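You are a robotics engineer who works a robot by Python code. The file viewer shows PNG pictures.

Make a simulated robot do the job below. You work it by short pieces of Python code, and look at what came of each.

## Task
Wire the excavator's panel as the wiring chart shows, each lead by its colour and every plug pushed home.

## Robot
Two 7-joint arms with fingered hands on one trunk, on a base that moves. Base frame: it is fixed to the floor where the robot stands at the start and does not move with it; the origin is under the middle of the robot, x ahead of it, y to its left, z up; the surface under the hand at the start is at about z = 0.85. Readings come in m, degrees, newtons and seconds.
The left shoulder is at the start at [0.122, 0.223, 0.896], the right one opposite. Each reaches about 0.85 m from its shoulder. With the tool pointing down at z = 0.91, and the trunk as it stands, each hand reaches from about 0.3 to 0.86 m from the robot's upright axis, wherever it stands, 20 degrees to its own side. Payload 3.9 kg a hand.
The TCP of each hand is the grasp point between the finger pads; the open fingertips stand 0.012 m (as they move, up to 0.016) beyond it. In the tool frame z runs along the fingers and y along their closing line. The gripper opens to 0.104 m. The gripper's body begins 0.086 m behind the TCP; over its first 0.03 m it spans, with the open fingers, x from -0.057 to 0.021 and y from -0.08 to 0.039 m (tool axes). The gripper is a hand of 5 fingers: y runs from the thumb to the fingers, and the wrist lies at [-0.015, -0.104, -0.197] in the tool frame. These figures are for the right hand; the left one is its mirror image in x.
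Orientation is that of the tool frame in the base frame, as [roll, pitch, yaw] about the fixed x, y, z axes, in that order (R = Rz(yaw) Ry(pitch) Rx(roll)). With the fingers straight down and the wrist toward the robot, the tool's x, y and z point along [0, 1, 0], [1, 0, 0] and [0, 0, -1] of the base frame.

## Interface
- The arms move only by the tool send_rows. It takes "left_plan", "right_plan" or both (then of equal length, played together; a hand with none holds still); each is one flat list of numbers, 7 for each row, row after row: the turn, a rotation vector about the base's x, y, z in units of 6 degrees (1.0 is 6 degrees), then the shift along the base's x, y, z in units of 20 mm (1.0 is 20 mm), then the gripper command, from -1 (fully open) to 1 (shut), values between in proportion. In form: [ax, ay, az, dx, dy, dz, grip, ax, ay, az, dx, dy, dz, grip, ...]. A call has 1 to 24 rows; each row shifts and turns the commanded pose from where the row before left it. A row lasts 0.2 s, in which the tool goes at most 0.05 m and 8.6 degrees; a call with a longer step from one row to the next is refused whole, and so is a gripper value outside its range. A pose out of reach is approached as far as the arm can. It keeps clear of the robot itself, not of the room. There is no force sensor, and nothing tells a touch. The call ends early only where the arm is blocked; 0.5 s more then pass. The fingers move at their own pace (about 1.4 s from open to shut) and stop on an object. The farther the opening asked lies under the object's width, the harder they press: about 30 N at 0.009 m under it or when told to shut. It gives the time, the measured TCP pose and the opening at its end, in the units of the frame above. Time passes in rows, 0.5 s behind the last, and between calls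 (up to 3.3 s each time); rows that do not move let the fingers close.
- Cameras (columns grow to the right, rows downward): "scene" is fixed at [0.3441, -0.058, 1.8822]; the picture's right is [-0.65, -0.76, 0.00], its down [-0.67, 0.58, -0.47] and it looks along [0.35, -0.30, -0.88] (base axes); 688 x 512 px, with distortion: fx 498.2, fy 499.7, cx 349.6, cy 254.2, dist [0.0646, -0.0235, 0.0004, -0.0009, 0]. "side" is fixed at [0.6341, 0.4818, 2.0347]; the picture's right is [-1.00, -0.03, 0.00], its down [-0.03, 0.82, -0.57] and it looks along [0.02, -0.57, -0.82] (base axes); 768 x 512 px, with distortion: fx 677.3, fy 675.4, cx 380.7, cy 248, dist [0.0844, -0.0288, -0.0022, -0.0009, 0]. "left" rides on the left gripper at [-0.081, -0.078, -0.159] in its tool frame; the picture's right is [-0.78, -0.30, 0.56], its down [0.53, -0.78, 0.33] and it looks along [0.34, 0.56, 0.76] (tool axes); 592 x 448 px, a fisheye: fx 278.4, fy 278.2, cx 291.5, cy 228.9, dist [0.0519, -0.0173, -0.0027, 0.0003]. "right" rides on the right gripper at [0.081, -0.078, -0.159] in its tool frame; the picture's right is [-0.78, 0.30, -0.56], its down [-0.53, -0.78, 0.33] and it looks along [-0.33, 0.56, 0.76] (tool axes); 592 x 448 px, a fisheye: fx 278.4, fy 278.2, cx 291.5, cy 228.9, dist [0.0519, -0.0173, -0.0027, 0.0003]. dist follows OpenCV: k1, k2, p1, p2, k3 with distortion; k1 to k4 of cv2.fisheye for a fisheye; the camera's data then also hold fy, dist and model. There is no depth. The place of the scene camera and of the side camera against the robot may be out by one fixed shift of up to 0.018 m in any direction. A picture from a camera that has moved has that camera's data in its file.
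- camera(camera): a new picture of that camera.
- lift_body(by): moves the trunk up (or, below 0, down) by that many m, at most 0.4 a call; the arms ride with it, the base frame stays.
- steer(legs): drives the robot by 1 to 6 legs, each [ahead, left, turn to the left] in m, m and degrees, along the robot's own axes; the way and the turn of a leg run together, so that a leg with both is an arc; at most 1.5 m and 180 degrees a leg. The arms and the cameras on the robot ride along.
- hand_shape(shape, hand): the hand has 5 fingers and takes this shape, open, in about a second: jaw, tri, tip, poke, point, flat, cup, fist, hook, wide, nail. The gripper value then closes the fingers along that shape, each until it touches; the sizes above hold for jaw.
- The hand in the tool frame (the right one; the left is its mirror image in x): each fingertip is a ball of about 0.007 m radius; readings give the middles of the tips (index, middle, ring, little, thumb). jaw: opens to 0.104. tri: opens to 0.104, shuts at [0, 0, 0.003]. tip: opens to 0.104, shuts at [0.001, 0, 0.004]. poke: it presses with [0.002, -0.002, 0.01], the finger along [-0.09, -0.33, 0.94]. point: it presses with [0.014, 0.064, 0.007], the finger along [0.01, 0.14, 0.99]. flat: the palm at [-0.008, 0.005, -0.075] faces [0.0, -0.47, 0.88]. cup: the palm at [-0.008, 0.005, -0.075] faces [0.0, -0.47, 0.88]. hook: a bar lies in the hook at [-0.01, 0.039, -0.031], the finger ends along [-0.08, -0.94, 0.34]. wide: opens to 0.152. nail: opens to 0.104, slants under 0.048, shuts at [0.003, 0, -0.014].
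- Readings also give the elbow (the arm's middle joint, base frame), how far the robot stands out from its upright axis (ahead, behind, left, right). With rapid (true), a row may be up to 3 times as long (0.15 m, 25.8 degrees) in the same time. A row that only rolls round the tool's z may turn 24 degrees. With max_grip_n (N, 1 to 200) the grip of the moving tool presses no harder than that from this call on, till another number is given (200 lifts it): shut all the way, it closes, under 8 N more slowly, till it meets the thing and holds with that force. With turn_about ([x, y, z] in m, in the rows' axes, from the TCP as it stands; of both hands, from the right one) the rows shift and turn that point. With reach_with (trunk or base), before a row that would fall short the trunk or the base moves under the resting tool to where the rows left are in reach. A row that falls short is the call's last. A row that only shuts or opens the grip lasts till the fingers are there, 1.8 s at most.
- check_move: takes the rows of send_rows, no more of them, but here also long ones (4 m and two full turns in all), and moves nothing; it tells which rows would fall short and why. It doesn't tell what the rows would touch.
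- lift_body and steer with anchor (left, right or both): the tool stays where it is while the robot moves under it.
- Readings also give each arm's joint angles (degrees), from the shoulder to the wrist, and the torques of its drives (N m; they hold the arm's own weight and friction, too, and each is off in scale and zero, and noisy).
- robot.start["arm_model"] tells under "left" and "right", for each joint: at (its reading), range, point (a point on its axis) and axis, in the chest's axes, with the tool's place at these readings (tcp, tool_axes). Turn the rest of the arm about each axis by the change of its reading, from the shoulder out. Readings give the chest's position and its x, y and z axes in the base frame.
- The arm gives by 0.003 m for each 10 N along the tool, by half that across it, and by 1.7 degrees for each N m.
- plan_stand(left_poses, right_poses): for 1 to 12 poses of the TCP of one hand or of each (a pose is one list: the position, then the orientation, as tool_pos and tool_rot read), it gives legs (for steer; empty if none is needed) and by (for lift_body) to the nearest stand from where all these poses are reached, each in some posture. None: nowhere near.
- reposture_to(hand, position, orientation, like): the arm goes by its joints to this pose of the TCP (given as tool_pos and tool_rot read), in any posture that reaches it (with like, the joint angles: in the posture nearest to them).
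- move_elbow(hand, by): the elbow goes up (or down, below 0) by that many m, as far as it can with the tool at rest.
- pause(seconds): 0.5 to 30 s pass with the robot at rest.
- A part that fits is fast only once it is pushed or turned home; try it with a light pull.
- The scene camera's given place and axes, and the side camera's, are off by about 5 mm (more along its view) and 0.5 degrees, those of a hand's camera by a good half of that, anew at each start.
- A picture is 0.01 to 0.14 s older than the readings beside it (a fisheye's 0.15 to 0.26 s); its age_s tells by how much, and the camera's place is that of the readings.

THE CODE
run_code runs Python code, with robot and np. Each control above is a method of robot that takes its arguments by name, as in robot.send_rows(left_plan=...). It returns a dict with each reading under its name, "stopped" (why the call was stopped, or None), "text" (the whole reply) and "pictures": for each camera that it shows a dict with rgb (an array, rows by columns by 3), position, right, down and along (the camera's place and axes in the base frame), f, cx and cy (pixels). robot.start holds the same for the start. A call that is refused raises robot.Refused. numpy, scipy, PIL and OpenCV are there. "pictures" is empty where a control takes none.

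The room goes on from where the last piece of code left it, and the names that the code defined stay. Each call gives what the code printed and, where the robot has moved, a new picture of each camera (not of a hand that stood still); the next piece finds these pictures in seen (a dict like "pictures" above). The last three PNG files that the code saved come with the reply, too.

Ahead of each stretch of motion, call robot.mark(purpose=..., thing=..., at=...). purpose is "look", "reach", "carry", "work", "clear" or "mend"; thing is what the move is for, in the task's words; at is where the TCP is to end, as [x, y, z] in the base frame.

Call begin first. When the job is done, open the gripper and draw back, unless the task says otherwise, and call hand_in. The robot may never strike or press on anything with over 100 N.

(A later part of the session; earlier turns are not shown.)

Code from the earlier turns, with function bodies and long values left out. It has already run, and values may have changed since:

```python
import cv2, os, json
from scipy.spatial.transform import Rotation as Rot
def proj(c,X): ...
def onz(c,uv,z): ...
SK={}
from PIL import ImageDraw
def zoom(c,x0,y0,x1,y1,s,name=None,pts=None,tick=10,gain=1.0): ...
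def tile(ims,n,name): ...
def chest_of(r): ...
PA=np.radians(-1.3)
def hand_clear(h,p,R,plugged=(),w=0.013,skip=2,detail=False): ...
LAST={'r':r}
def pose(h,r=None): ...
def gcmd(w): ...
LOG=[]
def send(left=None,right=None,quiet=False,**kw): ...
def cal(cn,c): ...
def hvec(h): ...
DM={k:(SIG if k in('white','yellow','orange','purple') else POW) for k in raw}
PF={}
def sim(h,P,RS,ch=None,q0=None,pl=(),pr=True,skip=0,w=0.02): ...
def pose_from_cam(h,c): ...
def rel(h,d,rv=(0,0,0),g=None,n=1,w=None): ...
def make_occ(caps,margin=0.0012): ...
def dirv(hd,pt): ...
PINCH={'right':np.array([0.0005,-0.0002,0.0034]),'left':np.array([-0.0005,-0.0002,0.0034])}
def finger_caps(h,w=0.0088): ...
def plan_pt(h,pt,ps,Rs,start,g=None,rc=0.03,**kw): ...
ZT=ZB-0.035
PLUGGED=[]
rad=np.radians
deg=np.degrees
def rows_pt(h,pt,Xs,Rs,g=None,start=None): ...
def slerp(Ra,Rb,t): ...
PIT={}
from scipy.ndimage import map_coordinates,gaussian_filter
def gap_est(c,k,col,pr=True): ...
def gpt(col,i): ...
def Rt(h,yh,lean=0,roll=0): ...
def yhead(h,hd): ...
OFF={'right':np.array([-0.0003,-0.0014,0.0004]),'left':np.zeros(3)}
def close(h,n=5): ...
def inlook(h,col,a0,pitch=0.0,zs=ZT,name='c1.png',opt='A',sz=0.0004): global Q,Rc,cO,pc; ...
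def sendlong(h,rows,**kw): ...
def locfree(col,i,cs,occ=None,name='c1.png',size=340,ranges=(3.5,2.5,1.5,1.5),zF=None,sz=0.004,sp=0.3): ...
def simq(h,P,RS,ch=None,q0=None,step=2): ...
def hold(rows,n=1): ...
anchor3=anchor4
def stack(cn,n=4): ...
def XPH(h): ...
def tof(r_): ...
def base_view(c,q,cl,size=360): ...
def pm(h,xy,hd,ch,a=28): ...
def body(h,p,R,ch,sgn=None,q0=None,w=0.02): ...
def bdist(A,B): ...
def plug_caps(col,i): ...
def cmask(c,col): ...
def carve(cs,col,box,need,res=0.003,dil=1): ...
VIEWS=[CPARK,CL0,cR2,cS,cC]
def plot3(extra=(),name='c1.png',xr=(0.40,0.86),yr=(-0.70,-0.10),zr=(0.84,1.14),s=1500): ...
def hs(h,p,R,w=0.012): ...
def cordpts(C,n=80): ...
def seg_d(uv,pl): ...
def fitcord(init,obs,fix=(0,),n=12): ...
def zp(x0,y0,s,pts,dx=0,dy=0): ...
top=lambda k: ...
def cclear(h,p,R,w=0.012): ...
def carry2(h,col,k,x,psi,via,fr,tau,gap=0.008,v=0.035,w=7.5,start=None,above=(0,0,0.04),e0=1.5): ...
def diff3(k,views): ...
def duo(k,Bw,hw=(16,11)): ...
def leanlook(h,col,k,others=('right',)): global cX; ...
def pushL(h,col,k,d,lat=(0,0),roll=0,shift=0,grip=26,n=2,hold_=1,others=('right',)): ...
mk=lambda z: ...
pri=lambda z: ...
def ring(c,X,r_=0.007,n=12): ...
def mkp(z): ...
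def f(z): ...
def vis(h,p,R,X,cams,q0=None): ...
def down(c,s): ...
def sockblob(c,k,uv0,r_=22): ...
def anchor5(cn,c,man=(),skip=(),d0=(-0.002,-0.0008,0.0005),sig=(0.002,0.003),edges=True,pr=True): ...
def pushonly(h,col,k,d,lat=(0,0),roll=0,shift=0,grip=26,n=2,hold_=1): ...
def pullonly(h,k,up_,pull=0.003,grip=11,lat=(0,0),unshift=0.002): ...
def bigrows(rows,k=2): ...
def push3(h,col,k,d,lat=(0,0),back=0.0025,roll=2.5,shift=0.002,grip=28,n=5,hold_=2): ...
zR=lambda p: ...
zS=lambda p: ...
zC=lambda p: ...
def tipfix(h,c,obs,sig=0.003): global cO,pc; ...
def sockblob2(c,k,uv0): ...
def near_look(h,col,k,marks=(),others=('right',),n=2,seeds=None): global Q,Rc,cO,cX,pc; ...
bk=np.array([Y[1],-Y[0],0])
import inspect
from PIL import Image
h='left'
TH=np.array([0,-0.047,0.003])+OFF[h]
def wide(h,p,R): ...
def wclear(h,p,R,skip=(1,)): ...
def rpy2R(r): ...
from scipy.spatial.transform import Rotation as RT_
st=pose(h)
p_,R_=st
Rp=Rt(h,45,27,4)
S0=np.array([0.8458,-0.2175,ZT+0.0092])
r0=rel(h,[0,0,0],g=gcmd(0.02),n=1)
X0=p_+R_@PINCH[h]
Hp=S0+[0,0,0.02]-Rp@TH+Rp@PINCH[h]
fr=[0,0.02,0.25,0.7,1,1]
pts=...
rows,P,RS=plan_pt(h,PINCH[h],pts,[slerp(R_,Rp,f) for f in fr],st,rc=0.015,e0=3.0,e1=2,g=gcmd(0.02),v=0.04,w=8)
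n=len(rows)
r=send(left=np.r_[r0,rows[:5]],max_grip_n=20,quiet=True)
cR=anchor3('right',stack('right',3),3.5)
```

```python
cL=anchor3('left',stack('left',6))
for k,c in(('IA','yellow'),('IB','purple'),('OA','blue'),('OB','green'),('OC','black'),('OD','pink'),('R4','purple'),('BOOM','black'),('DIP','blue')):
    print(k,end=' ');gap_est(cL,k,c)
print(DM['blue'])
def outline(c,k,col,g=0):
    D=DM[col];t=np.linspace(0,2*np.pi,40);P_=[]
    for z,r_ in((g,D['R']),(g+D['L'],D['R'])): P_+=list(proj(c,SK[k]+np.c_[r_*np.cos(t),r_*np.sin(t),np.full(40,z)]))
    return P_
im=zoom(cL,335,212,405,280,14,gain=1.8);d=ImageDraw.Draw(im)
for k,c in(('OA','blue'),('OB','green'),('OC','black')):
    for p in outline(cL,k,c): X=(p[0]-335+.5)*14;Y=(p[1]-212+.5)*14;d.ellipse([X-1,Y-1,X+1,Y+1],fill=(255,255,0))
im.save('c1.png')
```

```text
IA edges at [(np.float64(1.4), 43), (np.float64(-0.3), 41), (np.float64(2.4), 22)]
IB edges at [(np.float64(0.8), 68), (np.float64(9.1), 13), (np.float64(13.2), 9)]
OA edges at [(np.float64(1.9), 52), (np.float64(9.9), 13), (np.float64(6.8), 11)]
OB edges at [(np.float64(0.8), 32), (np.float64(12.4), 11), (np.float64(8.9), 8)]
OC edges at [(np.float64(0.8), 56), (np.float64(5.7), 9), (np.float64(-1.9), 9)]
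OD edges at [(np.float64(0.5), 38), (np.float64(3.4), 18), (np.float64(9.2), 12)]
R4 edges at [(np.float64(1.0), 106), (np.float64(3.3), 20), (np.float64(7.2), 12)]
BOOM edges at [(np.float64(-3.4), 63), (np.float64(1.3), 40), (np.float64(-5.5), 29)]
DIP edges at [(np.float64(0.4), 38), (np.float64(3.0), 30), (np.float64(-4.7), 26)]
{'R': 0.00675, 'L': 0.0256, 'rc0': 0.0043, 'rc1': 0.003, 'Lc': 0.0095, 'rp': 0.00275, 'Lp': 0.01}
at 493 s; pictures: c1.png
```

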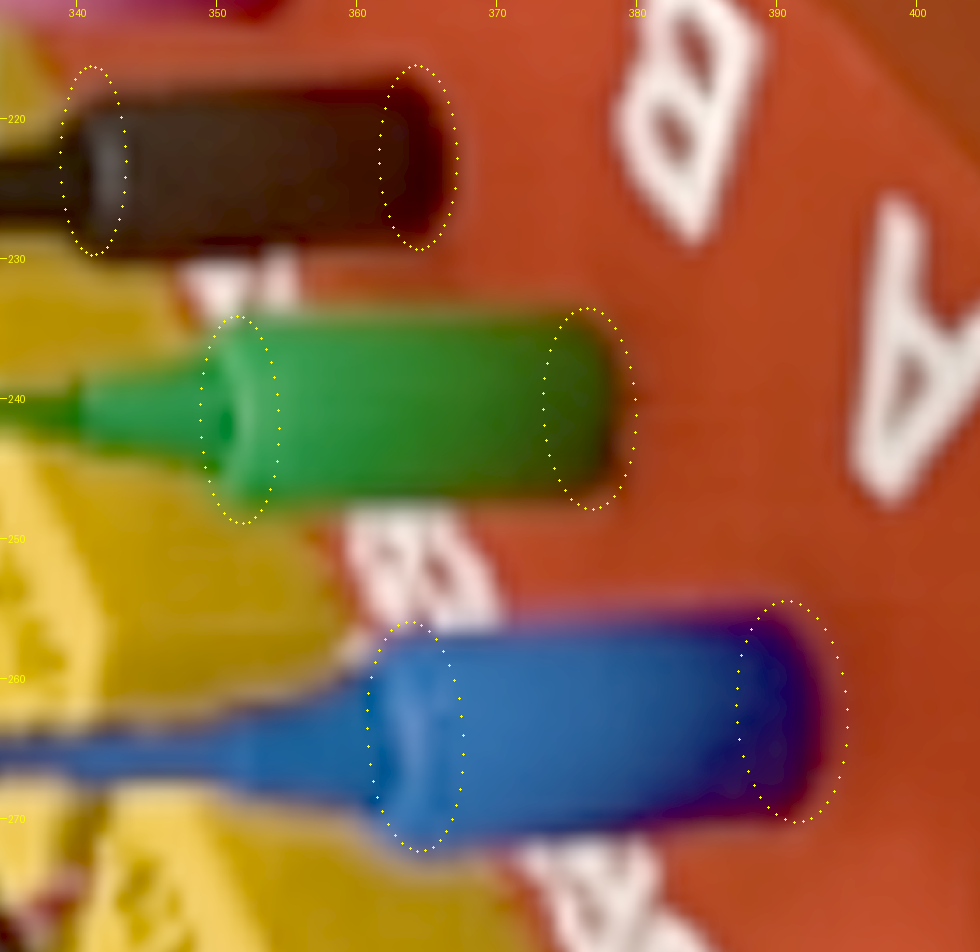

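```python
import matplotlib
def yprof(c,k,col,ts=(-25,0,25),zs=np.arange(-0.005,0.042,0.0001)):
    D=DM[col];Y_=(c['rgb'].astype(np.float32)@np.array([.299,.587,.114],np.float32));v=(c['position']-SK[k])*[1,1,0];v/=np.linalg.norm(v);s_=np.array([-v[1],v[0],0]);pf=[]
    for t in ts:
        uv=proj(c,SK[k]+D['R']*(np.cos(rad(t))*v+np.sin(rad(t))*s_)+np.outer(zs,[0,0,1])).astype(np.float32)
        pf.append(cv2.remap(Y_,uv[None,:,0].copy(),uv[None,:,1].copy(),cv2.INTER_CUBIC)[0])
    return zs,np.mean(pf,0)
def yplot(c,items,name='c1.png'):
    im=Image.new('RGB',(1450,700),(30,30,30));d=ImageDraw.Draw(im)
    for z in range(-5,43): d.line([(z+5)*30,0,(z+5)*30,700],fill=(90,90,90) if z%5==0 else(50,50,50));d.text(((z+5)*30+2,0),str(z))
    CC={'green':(40,220,80),'blue':(60,130,255),'purple':(200,80,255),'yellow':(255,220,0),'pink':(255,130,180),'orange':(255,120,20),'red':(255,40,40),'black':(200,200,200),'white':(255,255,255)}
    for k,col in items:
        zs,pf=yprof(c,k,col);d.line([((z*1000+5)*30,690-y*3.5) for z,y in zip(zs,pf)],fill=CC[col],width=2)
    im.save(name)
yplot(cL,(('OA','blue'),('OB','green'),('OC','black'),('IB','purple'),('OD','pink')))
yplot(cR,(('OA','blue'),('OB','green'),('OC','black'),('IB','purple'),('OD','pink'),('PW','red')),'c2.png')
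print(cL['nudge'],cL['sd'],list(cL['obs']));print({k:np.round(SK[k],4) for k in('IC','ID','OA','OB','OC','OD')})
print([ (k,np.round(proj(cL,SK[k])[0],2)) for k in('IC','ID')],cL['obs'])
```

```text
Traceback (most recent call last):
  File "code374", line 1, in <module>
    import matplotlib
ModuleNotFoundError: No module named 'matplotlib'
at 493 s; pictures: none, as the robot has not moved
```

```python
def yprof(c,k,col,ts=(-25,0,25),zs=np.arange(-0.005,0.042,0.0001)):
    D=DM[col];Y_=(c['rgb'].astype(np.float32)@np.array([.299,.587,.114],np.float32));v=(c['position']-SK[k])*[1,1,0];v/=np.linalg.norm(v);s_=np.array([-v[1],v[0],0]);pf=[]
    for t in ts:
        uv=proj(c,SK[k]+D['R']*(np.cos(rad(t))*v+np.sin(rad(t))*s_)+np.outer(zs,[0,0,1])).astype(np.float32)
        pf.append(cv2.remap(Y_,uv[None,:,0].copy(),uv[None,:,1].copy(),cv2.INTER_CUBIC)[0])
    return zs,np.mean(pf,0)
def yplot(c,items,name='c1.png'):
    im=Image.new('RGB',(1450,700),(30,30,30));d=ImageDraw.Draw(im)
    for z in range(-5,43): d.line([(z+5)*30,0,(z+5)*30,700],fill=(90,90,90) if z%5==0 else(50,50,50));d.text(((z+5)*30+2,0),str(z))
    CC={'green':(40,220,80),'blue':(60,130,255),'purple':(200,80,255),'yellow':(255,220,0),'pink':(255,130,180),'orange':(255,120,20),'red':(255,40,40),'black':(200,200,200),'white':(255,255,255)}
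    for k,col in items:
        zs,pf=yprof(c,k,col);d.line([(float((z*1000+5)*30),float(690-y*3.5)) for z,y in zip(zs,pf)],fill=CC[col],width=2)
    im.save(name)
yplot(cL,(('OA','blue'),('OB','green'),('OC','black'),('IB','purple'),('OD','pink')))
yplot(cR,(('OA','blue'),('OB','green'),('OC','black'),('IB','purple'),('OD','pink'),('PW','red')),'c2.png')
print(cL['nudge'],cL['sd'],list(cL['obs']));print({k:np.round(SK[k],4) for k in('IC','ID','OA','OB','OC','OD')})
print([ (k,np.round(proj(cL,SK[k])[0],2)) for k in('IC','ID')],cL['obs'])
```

```text
[-0.0027 -0.001  -0.0002  0.0012 -0.0009  0.0003] [0.0003 0.0002 0.0003 0.0008 0.0012 0.0009] ['lR4', 'lIB', 'sIC', 'lIC', 'tIC', 'lID', 'tID', 'lOA', 'tOA', 'lOB', 'lOC', 'lOD', 'l0PW', 'l1PW', 'l0BAT', 'l1BAT', 'l1DIP']
{'IC': array([ 0.6171, -0.2923,  0.8861]), 'ID': array([ 0.6163, -0.3242,  0.8861]), 'OA': array([ 0.6153, -0.3703,  0.8861]), 'OB': array([ 0.6146, -0.4024,  0.8861]), 'OC': array([ 0.6139, -0.4344,  0.8861]), 'OD': array([ 0.6132, -0.4664,  0.8861])}
[('IC', array([436.46, 335.17])), ('ID', array([416.03, 301.51]))] {'lR4': array([396.4995, 400.5542]), 'lIB': array([477.6271, 353.7401]), 'sIC': array([436.4826, 335.1072]), 'lIC': array([450.903 , 313.0663]), 'tIC': array([423.4439, 353.5656]), 'lID': array([427.1188, 279.0314]), 'tID': array([405.8686, 320.88  ]), 'lOA': array([398.6516, 241.0163]), 'tOA': array([383.5001, 281.574 ]), 'lOB': array([382.5507, 220.4445]), 'lOC': array([369.1245, 203.4039]), 'lOD': array([357.764 , 189.4622]), 'l0PW': array([339.7297, 167.1253]), 'l1PW': array([346.4515, 174.7889]), 'l0BAT': array([323.6192, 147.6848]), 'l1BAT': array([328.1056, 152.4155]), 'l1DIP': array([353.2813, 294.0744])}
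at 493 s; pictures: c1.png, c2.png
```

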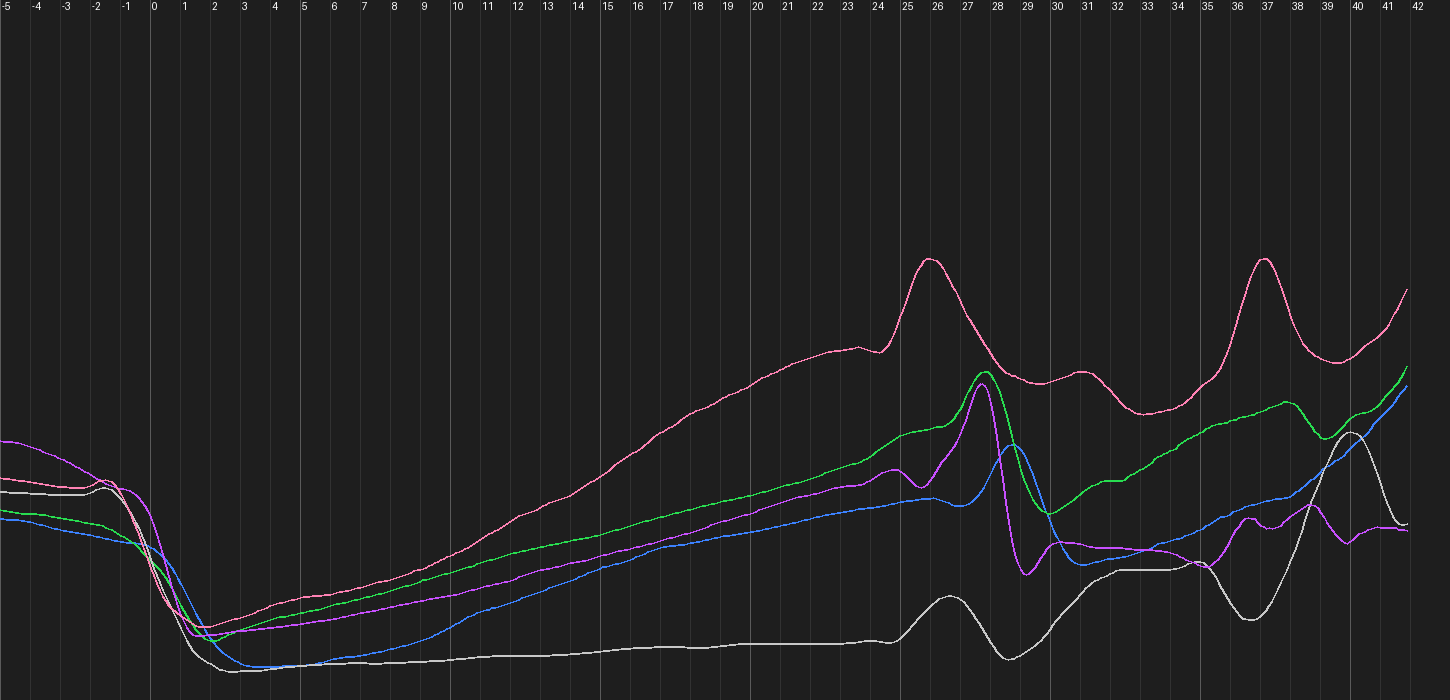

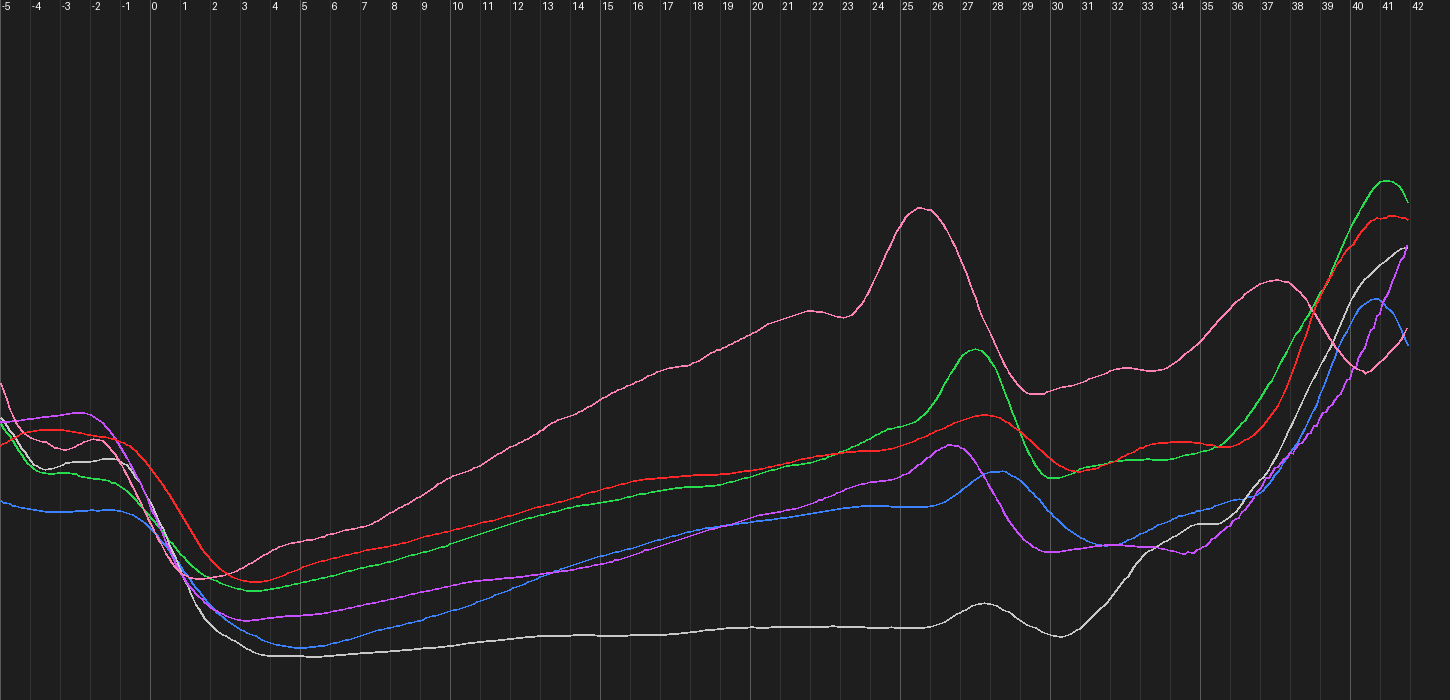

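```python
def yedge(c,k,col):
    zs,pf=yprof(c,k,col);pf=gaussian_filter(pf,2);g=np.gradient(pf);m=(zs>-0.002)&(zs<0.006);i=np.argmin(np.where(m,g,9));
    m2=(zs>0.023)&(zs<0.033);b=pf-gaussian_filter(pf,25);j=np.argmax(np.where(m2,b,-99))
    return round(zs[i]*1000,1),round(zs[j]*1000,1)
found=[]
def walk(n,v,dep=0):
    if isinstance(v,dict) and 'rgb' in v and 'position' in v: found.append((n,v))
    elif isinstance(v,dict) and dep<2:
        for k_,w_ in list(v.items())[:50]: walk('%s[%r]'%(n,k_),w_,dep+1)
    elif isinstance(v,(list,tuple)) and dep<2 and len(v)<40:
        for k_,w_ in enumerate(v): walk('%s[%d]'%(n,k_),w_,dep+1)
for n_,v_ in list(globals().items()):
    if n_ not in('found','v_','LOG'): walk(n_,v_)
seen_ids=set();ims=[]
for n_,c in found:
    if id(c['rgb']) in seen_ids or 'nudge' not in c or c.get('model')!='fisheye': continue
    seen_ids.add(id(c['rgb']));uv=proj(c,SK['OA']+[0,0,0.012])[0]
    if not(20<uv[0]<570 and 20<uv[1]<428): continue
    px=c['rgb'][int(uv[1]),int(uv[0])].astype(int)
    if px[2]>px[0]+15: print(n_,np.round(c['position'],3),'dist %.2f'%np.linalg.norm(c['position']-SK['OA']),'OA',yedge(c,'OA','blue'),'OB',yedge(c,'OB','green'),'IB',yedge(c,'IB','purple'),'DIP',yedge(c,'DIP','blue'))
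print(len(found))
```

```text
VIEWS[0] [ 0.371 -0.446  1.119] dist 0.35 OA (np.float64(2.6), np.float64(29.2)) OB (np.float64(0.9), np.float64(27.5)) IB (np.float64(0.2), np.float64(27.5)) DIP (np.float64(1.7), np.float64(28.8))
VIEWS[1] [0.718 0.052 1.087] dist 0.48 OA (np.float64(2.4), np.float64(30.7)) OB (np.float64(5.0), np.float64(27.7)) IB (np.float64(0.2), np.float64(27.1)) DIP (np.float64(1.0), np.float64(26.5))
VIEWS[2] [ 0.214 -0.512  1.12 ] dist 0.49 OA (np.float64(2.0), np.float64(28.9)) OB (np.float64(0.3), np.float64(27.1)) IB (np.float64(0.3), np.float64(27.0)) DIP (np.float64(2.1), np.float64(28.0))
cR [ 0.214 -0.512  1.119] dist 0.48 OA (np.float64(0.9), np.float64(28.3)) OB (np.float64(0.4), np.float64(27.5)) IB (np.float64(0.3), np.float64(26.8)) DIP (np.float64(1.9), np.float64(27.1))
cL [ 0.479 -0.209  1.009] dist 0.24 OA (np.float64(1.2), np.float64(28.8)) OB (np.float64(0.9), np.float64(27.8)) IB (np.float64(0.5), np.float64(27.7)) DIP (np.float64(-2.0), np.float64(27.4))
cO [ 0.523 -0.227  0.936] dist 0.18 OA (np.float64(-0.3), np.float64(32.9)) OB (np.float64(0.7), np.float64(32.9)) IB (np.float64(-0.3), np.float64(26.3)) DIP (np.float64(-2.0), np.float64(28.1))
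98
at 493 s; pictures: none, as the robot has not moved
```

```python
VIEWS+= [cL,cR]
robot.mark(purpose='reach',thing='orange plug',at=list(map(float,P[-1])))
r=sendlong(h,hold(rows[5:]),max_grip_n=20)
cS=anchor3('scene',stack('scene',4),3.5);cD=anchor3('side',stack('side',4),3.5);cO=anchor3(h,stack(h,3));pc,Rc=pose_from_cam(h,cO)
print(pc-pose(h)[0],cO['nudge'],cO['sd'])
```

```text
t 498.3 stopped: None chest [0.1123, -0.0803, 1.2583] base [0.1312, -0.1003, -45.7]
left [0.8809, -0.1822, 0.8886] [176.0, 26.8, 135.2] open 0.0791 
   q [56.5, 48.3, -73.0, 72.0, 22.5, -77.5, 136.6] elbow [0.6069, 0.0702, 1.136] 
   tips [0.0, 0.0458, 0.0043] [-0.0003, -0.047, 0.0022] tau [13.96, 6.4, 5.33, 2.32, -0.87, -0.16, 0.14]
(with 6 edges) [-0.0006  0.001  -0.0006] [-0.0004  0.      0.0001  0.      0.0005 -0.    ] [0.0006 0.0012 0.0012 0.003  0.0028 0.0029]
at 498 s; pictures: scene, left, side
```

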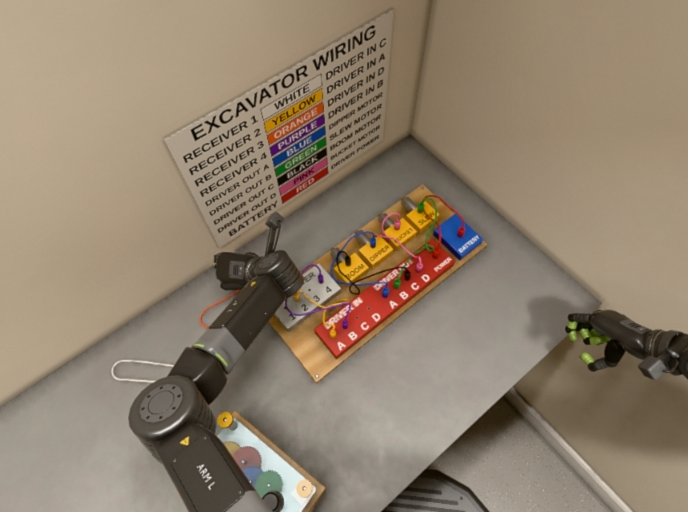

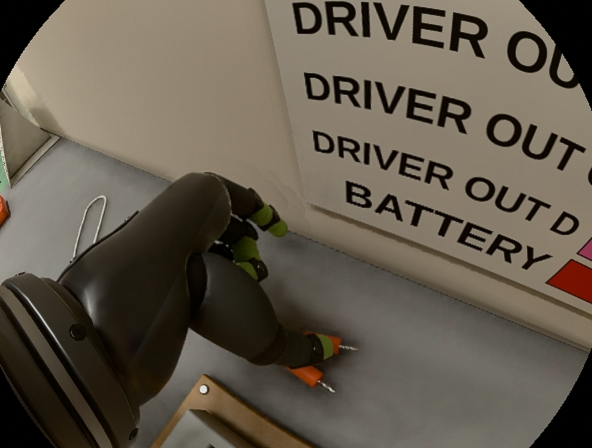

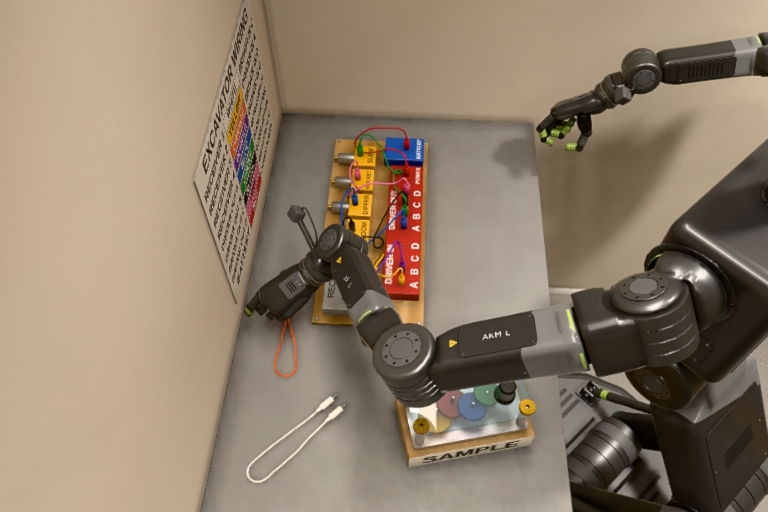

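```python
def plugpts(c,col,i,n=10):
    F,hd=PF[col,i];u=dirv(hd,PIT.get((col,i),0));D=DM[col];e1=np.cross(u,[0,0,1]);e1/=np.linalg.norm(e1);e2=np.cross(u,e1);t=np.arange(n)*2*np.pi/n
    C=np.outer(np.cos(t),e1)+np.outer(np.sin(t),e2)
    return list(proj(c,np.r_[F+C*D['R'],F-u*D['L']+C*D['R'],[F+u*D['Lp'],F+u*D['Lp']/2,F]]))
tp=pc+(np.array(LAST['r'][h+'_fingertips'])+OFF[h])@Rc.T
edge=[np.array([0.678,-0.398,0])+np.r_[np.array([[np.cos(PA),-np.sin(PA)],[np.sin(PA),np.cos(PA)]])@[0.11,s],ZT+0.011] for s in np.linspace(0.1,0.251,12)]
pts=plugpts(cO,'orange',0)+plugpts(cO,'orange',1)+[tuple(p)+((255,255,0),) for p in ring(cO,tp[4])]+[tuple(p)+((255,0,255),) for p in proj(cO,edge+[SK['s2']])]
zoom(cO,190,320,370,448,7,'c1.png',pts=pts,gain=1.4)
print(tp[4],tp[0])
cR=anchor3('right',stack('right',4),3.5)
zoom(cR,60,10,160,70,12,'c2.png',pts=[tuple(p)+((255,255,0),) for p in ring(cR,tp[4])]+plugpts(cR,'orange',0,4)+plugpts(cR,'orange',1,4),gain=1.4)
```

```text
[ 0.8491 -0.2169  0.8828] [ 0.9126 -0.1494  0.8867]
at 498 s; pictures: c1.png, c2.png
```

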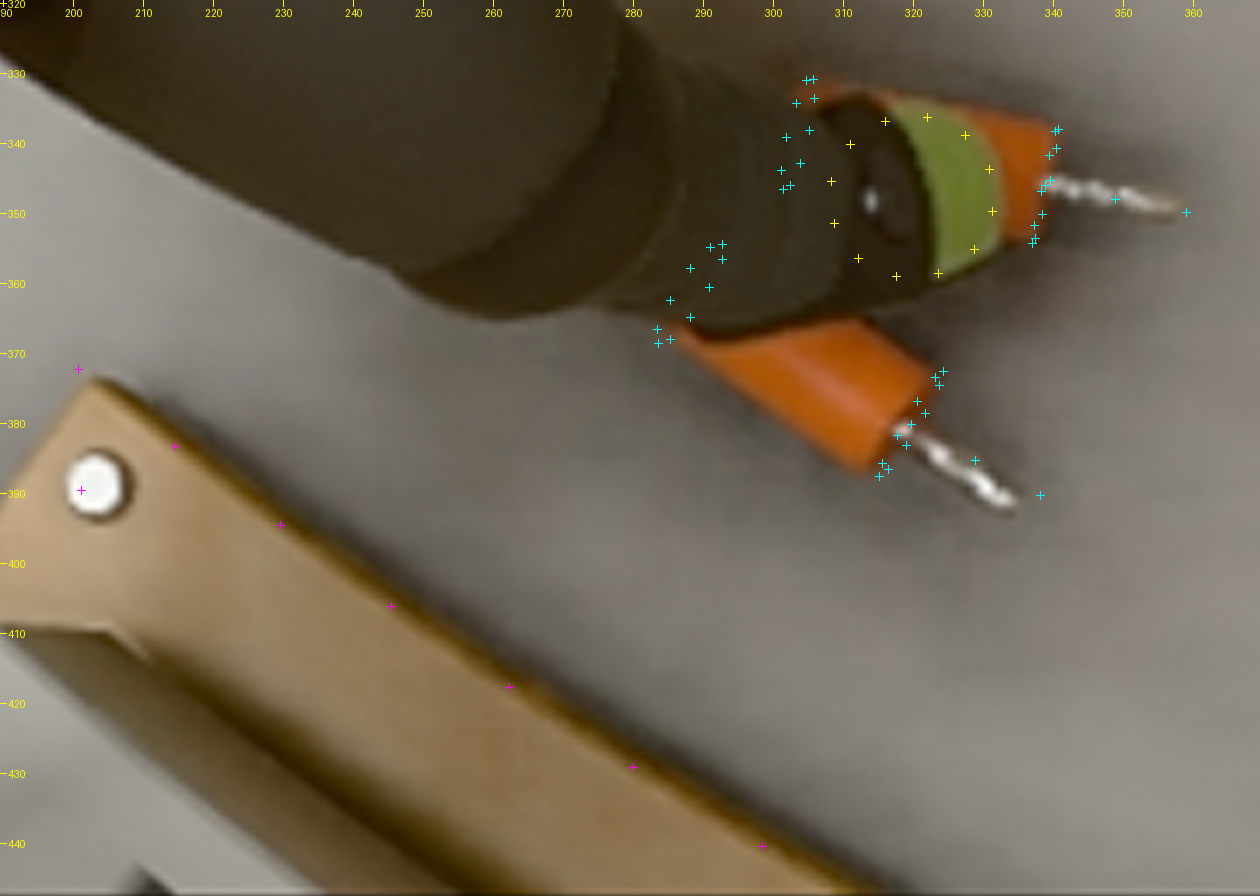

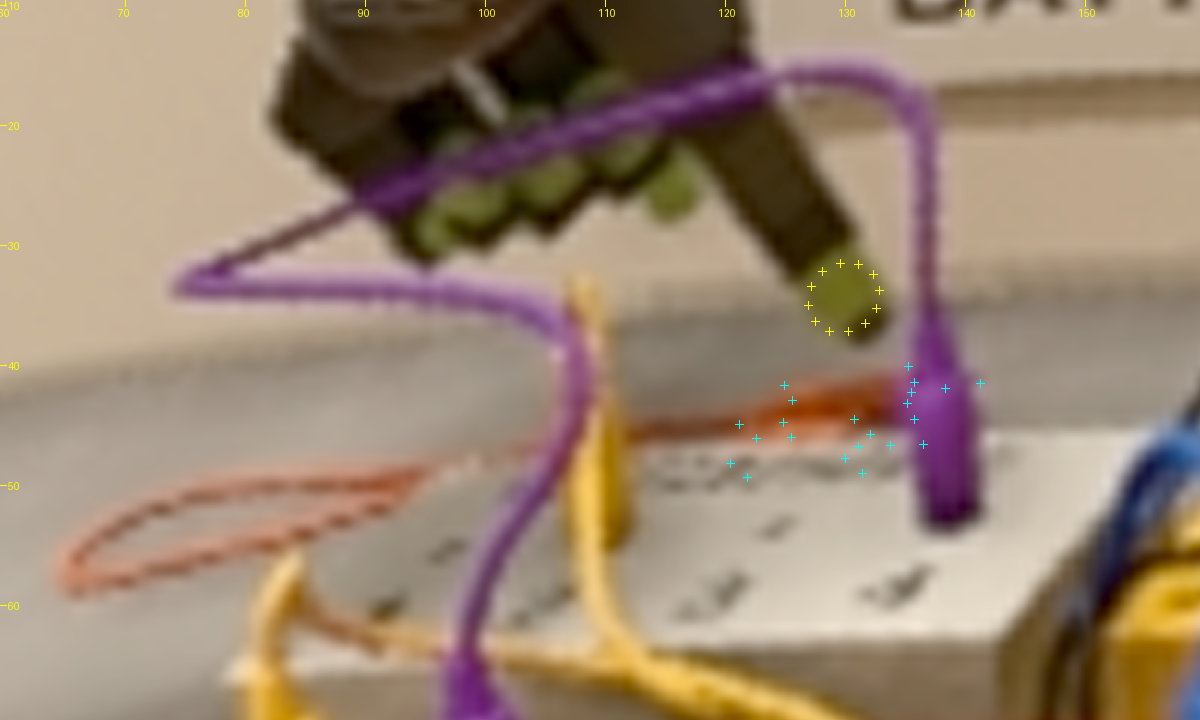

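```python
z=ZT+0.0059
for i,(f,t) in enumerate((((338.7,345.6),(357.8,349.2)),((317.8,380.3),(335,391.7)))):
    a=onz(cO,f,z);b=onz(cO,t,z);print(i,a,b,np.linalg.norm(b-a),deg(np.arctan2(*(b-a)[1::-1])),PF['orange',i])
    PF['orange',i]=(a,rad((-76,-96)[i]))
G=gpt('orange',0);hd=PF['orange',0][1]
def axis_at(i,y): F,h_=PF['orange',i];return F[0]+(y-F[1])/np.tan(h_)
yS=-0.2175;print([axis_at(i,yS) for i in(0,1)],G)
def part_thumb(h,col,i,lean,start,S0,S1,yh0,yh1,roll0=4,dz=0.0006,wend=0.021,bias=0.002):
    G=gpt(col,i);hd=PF[col,i][1];R=Rt(h,yhead(h,hd),lean);R0=Rt(h,yh0,lean,roll0);R1_=Rt(h,yh1,lean,roll0);yv=hvec(rad(yhead(h,hd)));TH=np.array(LAST['r'][h+'_fingertips'][4])+OFF[h];pn=PINCH[h]
    X0=start[0]+start[1]@TH
    Xs=[S0+[0,0,0.5*(X0-S0)[2]],S0+[0,0,0.004],S0+(S1-S0)*0.07,S0+(S1-S0)*0.55,S1];Ra=[slerp(start[1],R0,.7),R0,R0]+list(slerp(R0,R1_,[.45,1]))
    r1,P1,R1=rows_pt(h,TH,Xs,Ra,start=start)
    X=P1[-1]+Ra[-1]@pn;T=G+[0,0,dz]+yv*bias
    r2,P2,R2=rows_pt(h,pn,[X+(T-X)*[a,a,b] for a,b in((.15,0),(.5,0),(.9,.15),(1,.55),(1,.9),(1,1))],list(slerp(R1_,R,[.35,.7,1,1,1,1])),start=(P1[-1],Ra[-1]),g=[gcmd(w) for w in(0.06,0.045,0.03,wend,wend,wend)])
    return np.r_[r1,r2],P1+P2,R1+R2
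S0=np.array([(axis_at(0,yS)+axis_at(1,yS))/2-0.0005,yS,ZT+0.0095]);S1=np.array([0.8175,yS+0.001,ZT+0.0092])
rows,P,RS=part_thumb(h,'orange',0,27,(pc,Rc),S0,S1,45,32)
print(np.round(rows,2))
for p,R in zip(P[:5],RS[:5]): print(wclear(h,p,R))
for p,R,w in zip(P[5:],RS[5:],(0.06,0.045,0.03,.021,.021,.021)): B=hs(h,p,R,w);print(hand_clear(h,p,R,PLUGGED,w,2,True),cclear(h,p,R,w)['purple'],np.round(B[1,:3],3),np.round(B[6,:3],3))
sim(h,P,RS,pl=PLUGGED)
```

```text
0 [ 0.8601 -0.2236  0.857 ] [ 0.8635 -0.2366  0.857 ] 0.013368007812114762 -75.33183982708512 (array([ 0.8599, -0.224 ,  0.857 ]), np.float64(-1.3145972576858949))
1 [ 0.8324 -0.2224  0.857 ] [ 0.8308 -0.2361  0.857 ] 0.013805765344271716 -96.47935546121701 (array([ 0.8331, -0.2235,  0.857 ]), np.float64(-1.6091461842668278))
[np.float64(0.8586163901769084), np.float64(0.8329133121809988)] [ 0.8563 -0.2081  0.857 ]
[[-0.03 -0.01 -0.05 -0.18 -0.04 -0.56 -0.5 ]
 [-0.01 -0.   -0.02  0.   -0.   -0.36 -0.5 ]
 [ 0.    0.    0.   -0.1   0.   -0.2  -0.5 ]
 [ 0.   -0.   -0.98 -0.49 -0.15 -0.01 -0.5 ]
 [-0.   -0.   -1.19 -0.44 -0.21 -0.01 -0.5 ]
 [-0.08  0.19 -1.16  0.02 -0.19 -0.   -0.15]
 [-0.08  0.19 -1.16  0.08 -0.39 -0.    0.13]
 [-0.07  0.16 -0.99  0.1  -0.44 -0.16  0.42]
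 [ 0.    0.    0.    0.03 -0.1  -0.43  0.6 ]
 [ 0.    0.    0.    0.    0.   -0.37  0.6 ]
 [ 0.    0.    0.    0.    0.   -0.11  0.6 ]]
({'table': 18, 'back': 19}, {'purple': 20})
({'table': 11, 'back': 18}, {'purple': 13})
({'table': 7, 'back': 20}, {'purple': 9, 'yellow': 28})
({'table': 7, 'back': 27, 'board': 20}, {'purple': 9})
({'table': 7, 'board': 11, 'blocks': 24}, {'purple': 10})
{'table': (21.6, 6), 'back': (27.0, 2), 'board': (12.2, 6), 'blocks': (19.4, 6)} 18 [ 0.821 -0.205  0.878] [ 0.8   -0.212  0.882]
{'table': (23.0, 6), 'back': (28.4, 2), 'board': (16.8, 6), 'blocks': (26.5, 6)} 27 [ 0.829 -0.206  0.879] [ 0.807 -0.21   0.884]
{'table': (20.7, 6), 'back': (24.8, 3), 'board': (21.3, 6)} 32 [ 0.838 -0.21   0.876] [ 0.816 -0.211  0.881]
{'table': (12.1, 6), 'back': (24.1, 3), 'board': (21.5, 6)} 24 [ 0.843 -0.211  0.867] [ 0.821 -0.212  0.873]
{'table': (4.7, 6), 'back': (24.1, 3), 'board': (19.8, 6)} 18 [ 0.843 -0.211  0.86 ] [ 0.821 -0.212  0.865]
{'table': (2.5, 6), 'back': (24.1, 3), 'board': (19.6, 6)} 17 [ 0.843 -0.211  0.858] [ 0.821 -0.212  0.863]
left 11 rows; joint margin [34 34 33 36 40 45 52 59 58 58 58] 
 arm [64 60 58 56 53 53 56 59 54 49 48] 
 hand [32 25 20 20 20 21 21 18  9  2  0] 
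 q end [ 51.  54. -74.  72.  26. -45. 114.]
at 498 s; pictures: none, as the robot has not moved
```

```python
S1=np.array([0.8162,-0.2145,ZT+0.0092])
rows,P,RS=part_thumb(h,'orange',0,27,(pc,Rc),S0,S1,45,32)
robot.mark(purpose='reach',thing='orange plug',at=list(map(float,P[-1])))
r=send(left=rows,quiet=True);print(r['stopped'],r['left_opening'],r['left_fingertips'][0],r['left_fingertips'][4])
cO=anchor3(h,stack(h,2));pc,Rc=pose_from_cam(h,cO);tp=pc+(np.array(LAST['r'][h+'_fingertips'])+OFF[h])@Rc.T;print(tp[0],tp[4],pc+Rc@PINCH[h],cO['nudge'])
zoom(cO,230,220,370,380,7,'c1.png',pts=plugpts(cO,'orange',0)+[tuple(p)+((255,255,0),) for p in ring(cO,tp[4])+ring(cO,tp[0])],gain=1.4)
```

```text
None 0.0226 [-0.0015, 0.0193, -0.014] [-0.0036, -0.0196, -0.0147]
(with 34 edges) [ 0.8767 -0.2042  0.8595] [ 0.8392 -0.215   0.8609] [ 0.8572 -0.2097  0.8603] [-0.0002 -0.0003  0.0013 -0.0003 -0.0006  0.0007]
at 502 s; pictures: scene, left, side, c1.png
```

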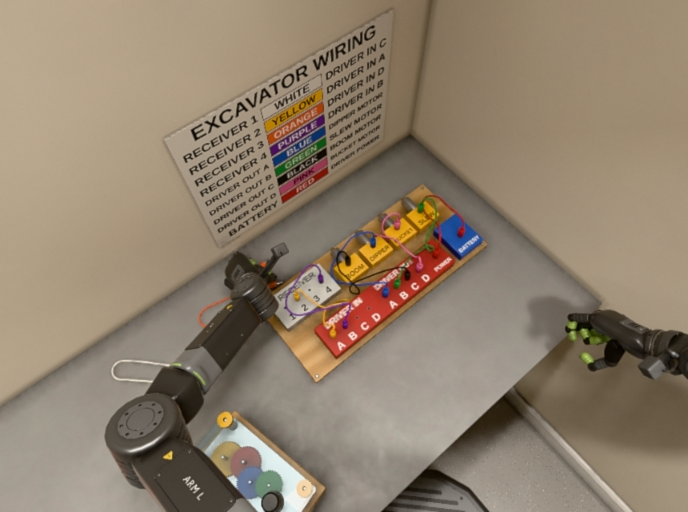

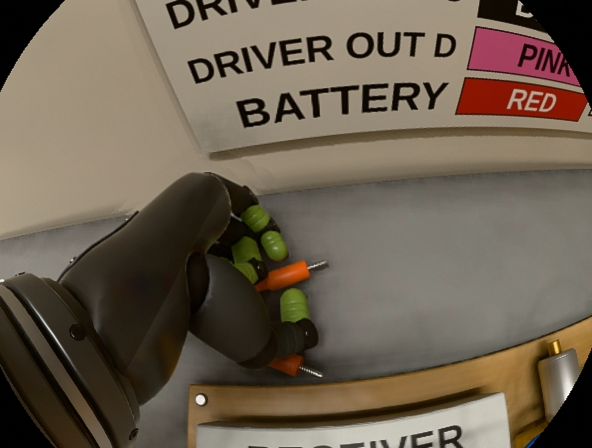

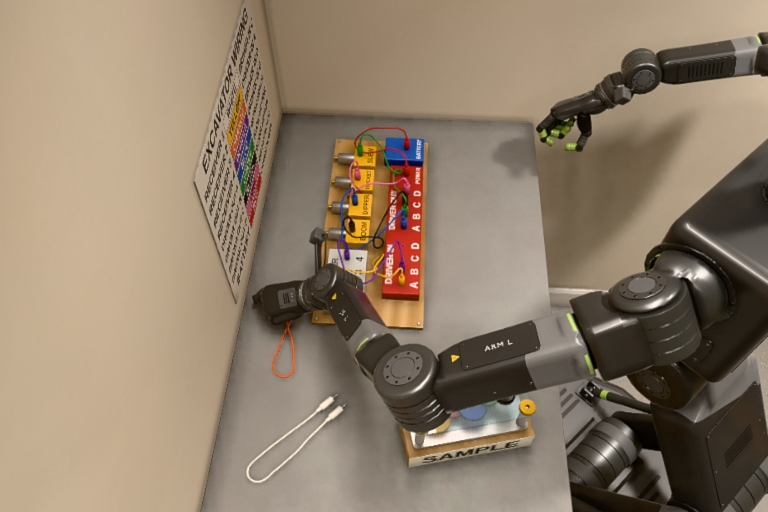

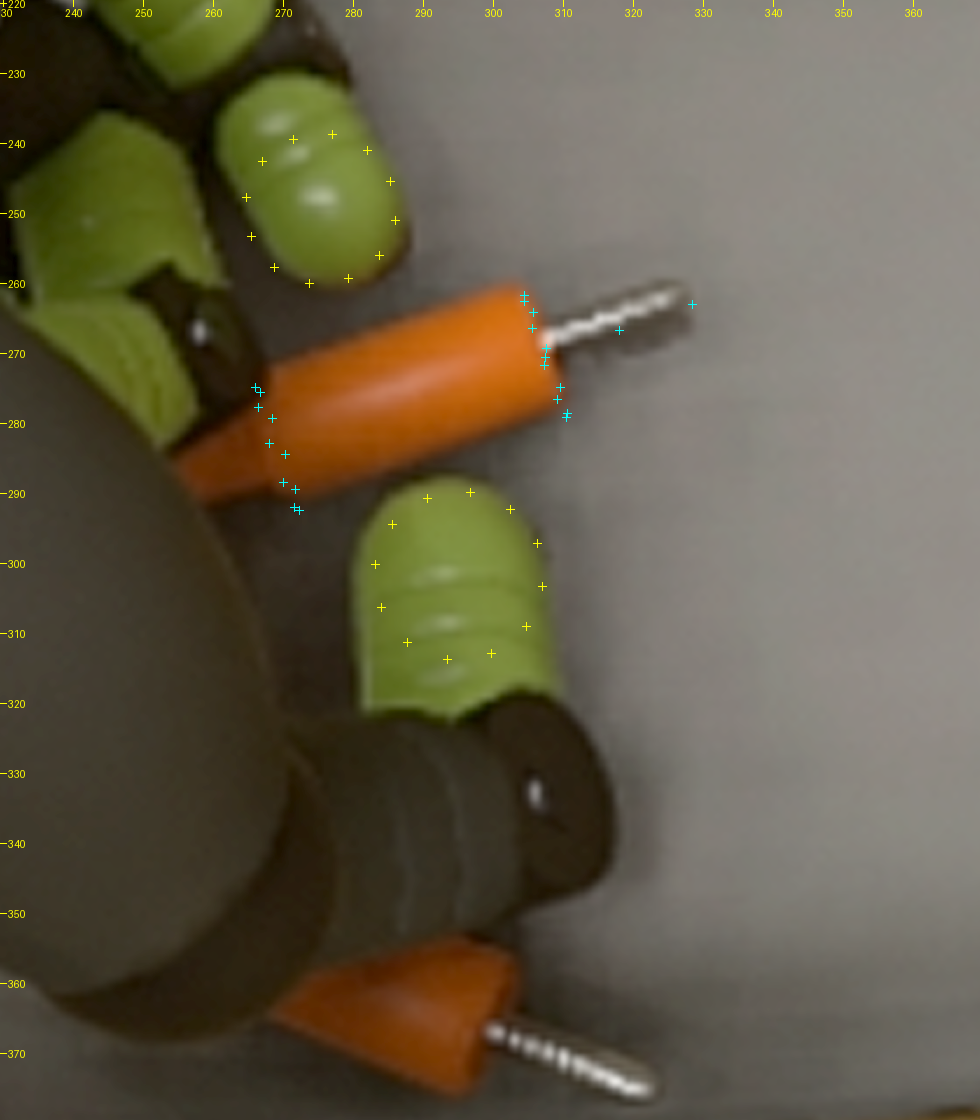

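```python
p_,R_=pose(h);print('reading pinch',p_+R_@PINCH[h],'cam',pc+Rc@PINCH[h],list(cO['obs']),cO['sd'])
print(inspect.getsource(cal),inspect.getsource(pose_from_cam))
cO=anchor3(h,stack(h,5));pc,Rc=pose_from_cam(h,cO);print(pc+Rc@PINCH[h],cO['nudge'])
tt=np.array(LAST['r'][h+'_fingertips'])+OFF[h]
caps=[(pc+Rc@a,pc+Rc@b,r_) for a,b,r_ in finger_caps(h,0.0246)]
ims=locfree('orange',0,[cO],occ=make_occ(caps,0.001),name=None,sz=0.01,sp=0.02,size=600)
pts=[tuple(p)+((255,0,255),) for p in proj(cO,edge+[SK['s2']])]
ims.append(zoom(cO,185,375,305,448,6,pts=pts,gain=1.3));tile(ims,2,'c1.png')
print(np.array(LAST['r'][h+'_joint torques']))
```

```text
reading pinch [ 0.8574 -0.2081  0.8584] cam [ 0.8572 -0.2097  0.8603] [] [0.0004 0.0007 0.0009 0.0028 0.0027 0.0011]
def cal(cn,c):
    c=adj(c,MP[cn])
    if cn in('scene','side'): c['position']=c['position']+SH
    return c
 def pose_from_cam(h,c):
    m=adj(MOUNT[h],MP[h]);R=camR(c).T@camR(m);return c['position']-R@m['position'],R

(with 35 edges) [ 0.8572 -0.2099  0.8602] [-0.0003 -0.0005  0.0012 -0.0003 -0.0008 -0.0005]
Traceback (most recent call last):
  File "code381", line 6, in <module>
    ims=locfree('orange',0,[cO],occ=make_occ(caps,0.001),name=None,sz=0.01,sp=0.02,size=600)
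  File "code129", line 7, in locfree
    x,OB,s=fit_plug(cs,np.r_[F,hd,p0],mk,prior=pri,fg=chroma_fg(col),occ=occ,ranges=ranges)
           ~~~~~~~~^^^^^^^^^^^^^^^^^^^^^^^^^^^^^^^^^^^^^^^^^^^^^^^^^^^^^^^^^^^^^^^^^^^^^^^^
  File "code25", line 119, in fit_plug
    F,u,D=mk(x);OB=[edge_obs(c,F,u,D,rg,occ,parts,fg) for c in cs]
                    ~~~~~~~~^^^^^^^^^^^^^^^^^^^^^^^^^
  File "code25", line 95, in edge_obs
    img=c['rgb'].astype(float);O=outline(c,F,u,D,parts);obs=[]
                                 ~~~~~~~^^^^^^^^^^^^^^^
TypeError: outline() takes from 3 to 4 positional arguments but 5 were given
at 502 s; pictures: none, as the robot has not moved
```

```python
import linecache,ast
hits=[]
for fn in list(linecache.cache):
    if fn.startswith('code'):
        src=''.join(linecache.getlines(fn))
        try: tr=ast.parse(src)
        except Exception: continue
        for nd in tr.body:
            if isinstance(nd,ast.FunctionDef) and nd.name in('outline','wide','edge','walk','yedge','plugpts','wclear','axis_at','rpy2R','yprof','yplot','found','TH','z'): hits.append((int(fn[4:]),nd.name,ast.get_source_segment(src,nd)))
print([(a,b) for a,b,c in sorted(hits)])
src=[c for a,b,c in sorted(hits) if b=='outline' and 'parts' in c][-1];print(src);exec(src)
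```

```text
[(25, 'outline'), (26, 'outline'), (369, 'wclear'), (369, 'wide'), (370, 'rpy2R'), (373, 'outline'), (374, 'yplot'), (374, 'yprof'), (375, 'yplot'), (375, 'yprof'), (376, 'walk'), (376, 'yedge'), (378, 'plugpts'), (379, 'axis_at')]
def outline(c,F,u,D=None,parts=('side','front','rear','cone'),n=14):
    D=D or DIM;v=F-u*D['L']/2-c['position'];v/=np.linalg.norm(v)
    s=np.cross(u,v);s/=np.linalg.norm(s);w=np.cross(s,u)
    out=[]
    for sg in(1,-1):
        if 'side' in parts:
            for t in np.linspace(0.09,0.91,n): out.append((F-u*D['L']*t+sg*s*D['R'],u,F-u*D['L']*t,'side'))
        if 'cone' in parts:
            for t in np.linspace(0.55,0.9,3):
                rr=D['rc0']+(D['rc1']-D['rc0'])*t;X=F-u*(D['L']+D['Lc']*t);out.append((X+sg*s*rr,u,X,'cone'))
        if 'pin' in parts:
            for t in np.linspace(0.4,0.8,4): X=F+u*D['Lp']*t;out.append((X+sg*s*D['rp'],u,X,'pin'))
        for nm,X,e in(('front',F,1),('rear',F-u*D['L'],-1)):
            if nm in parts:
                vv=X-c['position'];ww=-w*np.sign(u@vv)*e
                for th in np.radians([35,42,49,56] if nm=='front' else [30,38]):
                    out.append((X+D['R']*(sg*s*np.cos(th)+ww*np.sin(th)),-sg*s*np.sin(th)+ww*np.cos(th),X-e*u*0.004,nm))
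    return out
at 502 s; pictures: none, as the robot has not moved
```

```python
ims=locfree('orange',0,[cO],occ=make_occ(caps,0.001),name=None,sz=0.01,sp=0.02,size=600)
pts=[tuple(p)+((255,0,255),) for p in proj(cO,edge+[SK['s2']])]
ims.append(zoom(cO,185,375,305,448,6,pts=pts,gain=1.3));tile(ims,2,'c1.png')
print(gpt('orange',0),pc+Rc@PINCH[h],Rc.T@(gpt('orange',0)-pc))
for j in(175,176,203,204):
    rr=LOG[j][3];R=RT_.from_euler('xyz',rr['left_tool_rot'],degrees=True).as_matrix();print(j,np.array(rr['left_tool_pos'])+R@PINCH[h],rr['left_fingertips'][0],rr['left_fingertips'][4])
```

```text
orange 0 [ 0.8613 -0.2235  0.8586] [-74.3  -0. ] moved [1.2 0.1 1.6] [46] rms 0.52 pin over table 5.8
[ 0.857  -0.2081  0.8586] [ 0.8572 -0.2099  0.8602] [-0.     -0.0014 -0.0135]
175 [ 0.7389 -0.049   0.8559] [-0.0044, 0.0127, -0.0151] [-0.003, -0.016, -0.0157]
176 [ 0.7386 -0.0488  0.8563] [-0.0032, 0.0106, -0.0144] [-0.0031, -0.0148, -0.0165]
203 [ 0.5137 -0.1004  0.8584] [-0.004, 0.014, -0.0146] [-0.0029, -0.0156, -0.0169]
204 [ 0.5139 -0.1006  0.8583] [-0.003, 0.0102, -0.0142] [-0.003, -0.0138, -0.0158]
at 502 s; pictures: c1.png
```

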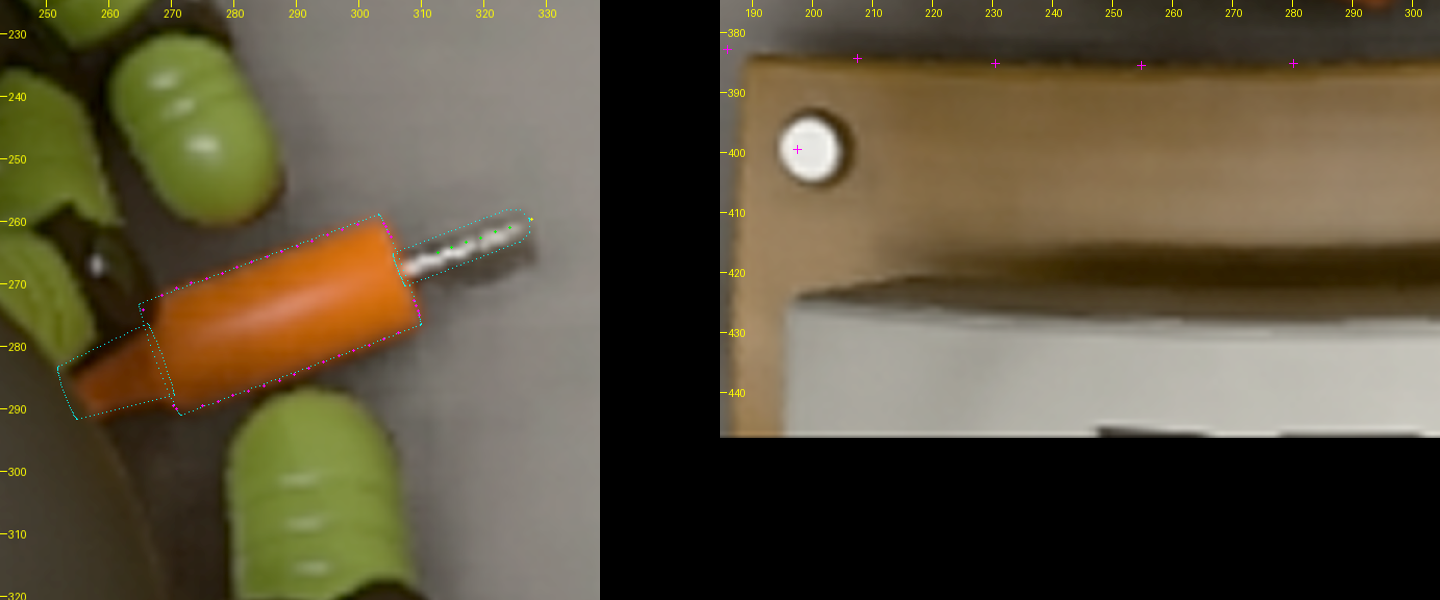

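```python
r=send(left=rel(h,[-0.0002,0.001,-0.0013]),quiet=True)
close(h)
x,im=inlook(h,'orange',27)
```

```text
closed: opening 0.0087 tips [-0.0024, 0.0108, -0.0136] [-0.0024, -0.014, -0.0151]
(with 34 edges) in hand [  0.21  -1.1  -12.89] [27.7  2.4] 35 rms 0.60 pinch z 8.5
at 504 s; pictures: scene, left, side, c1.png
```

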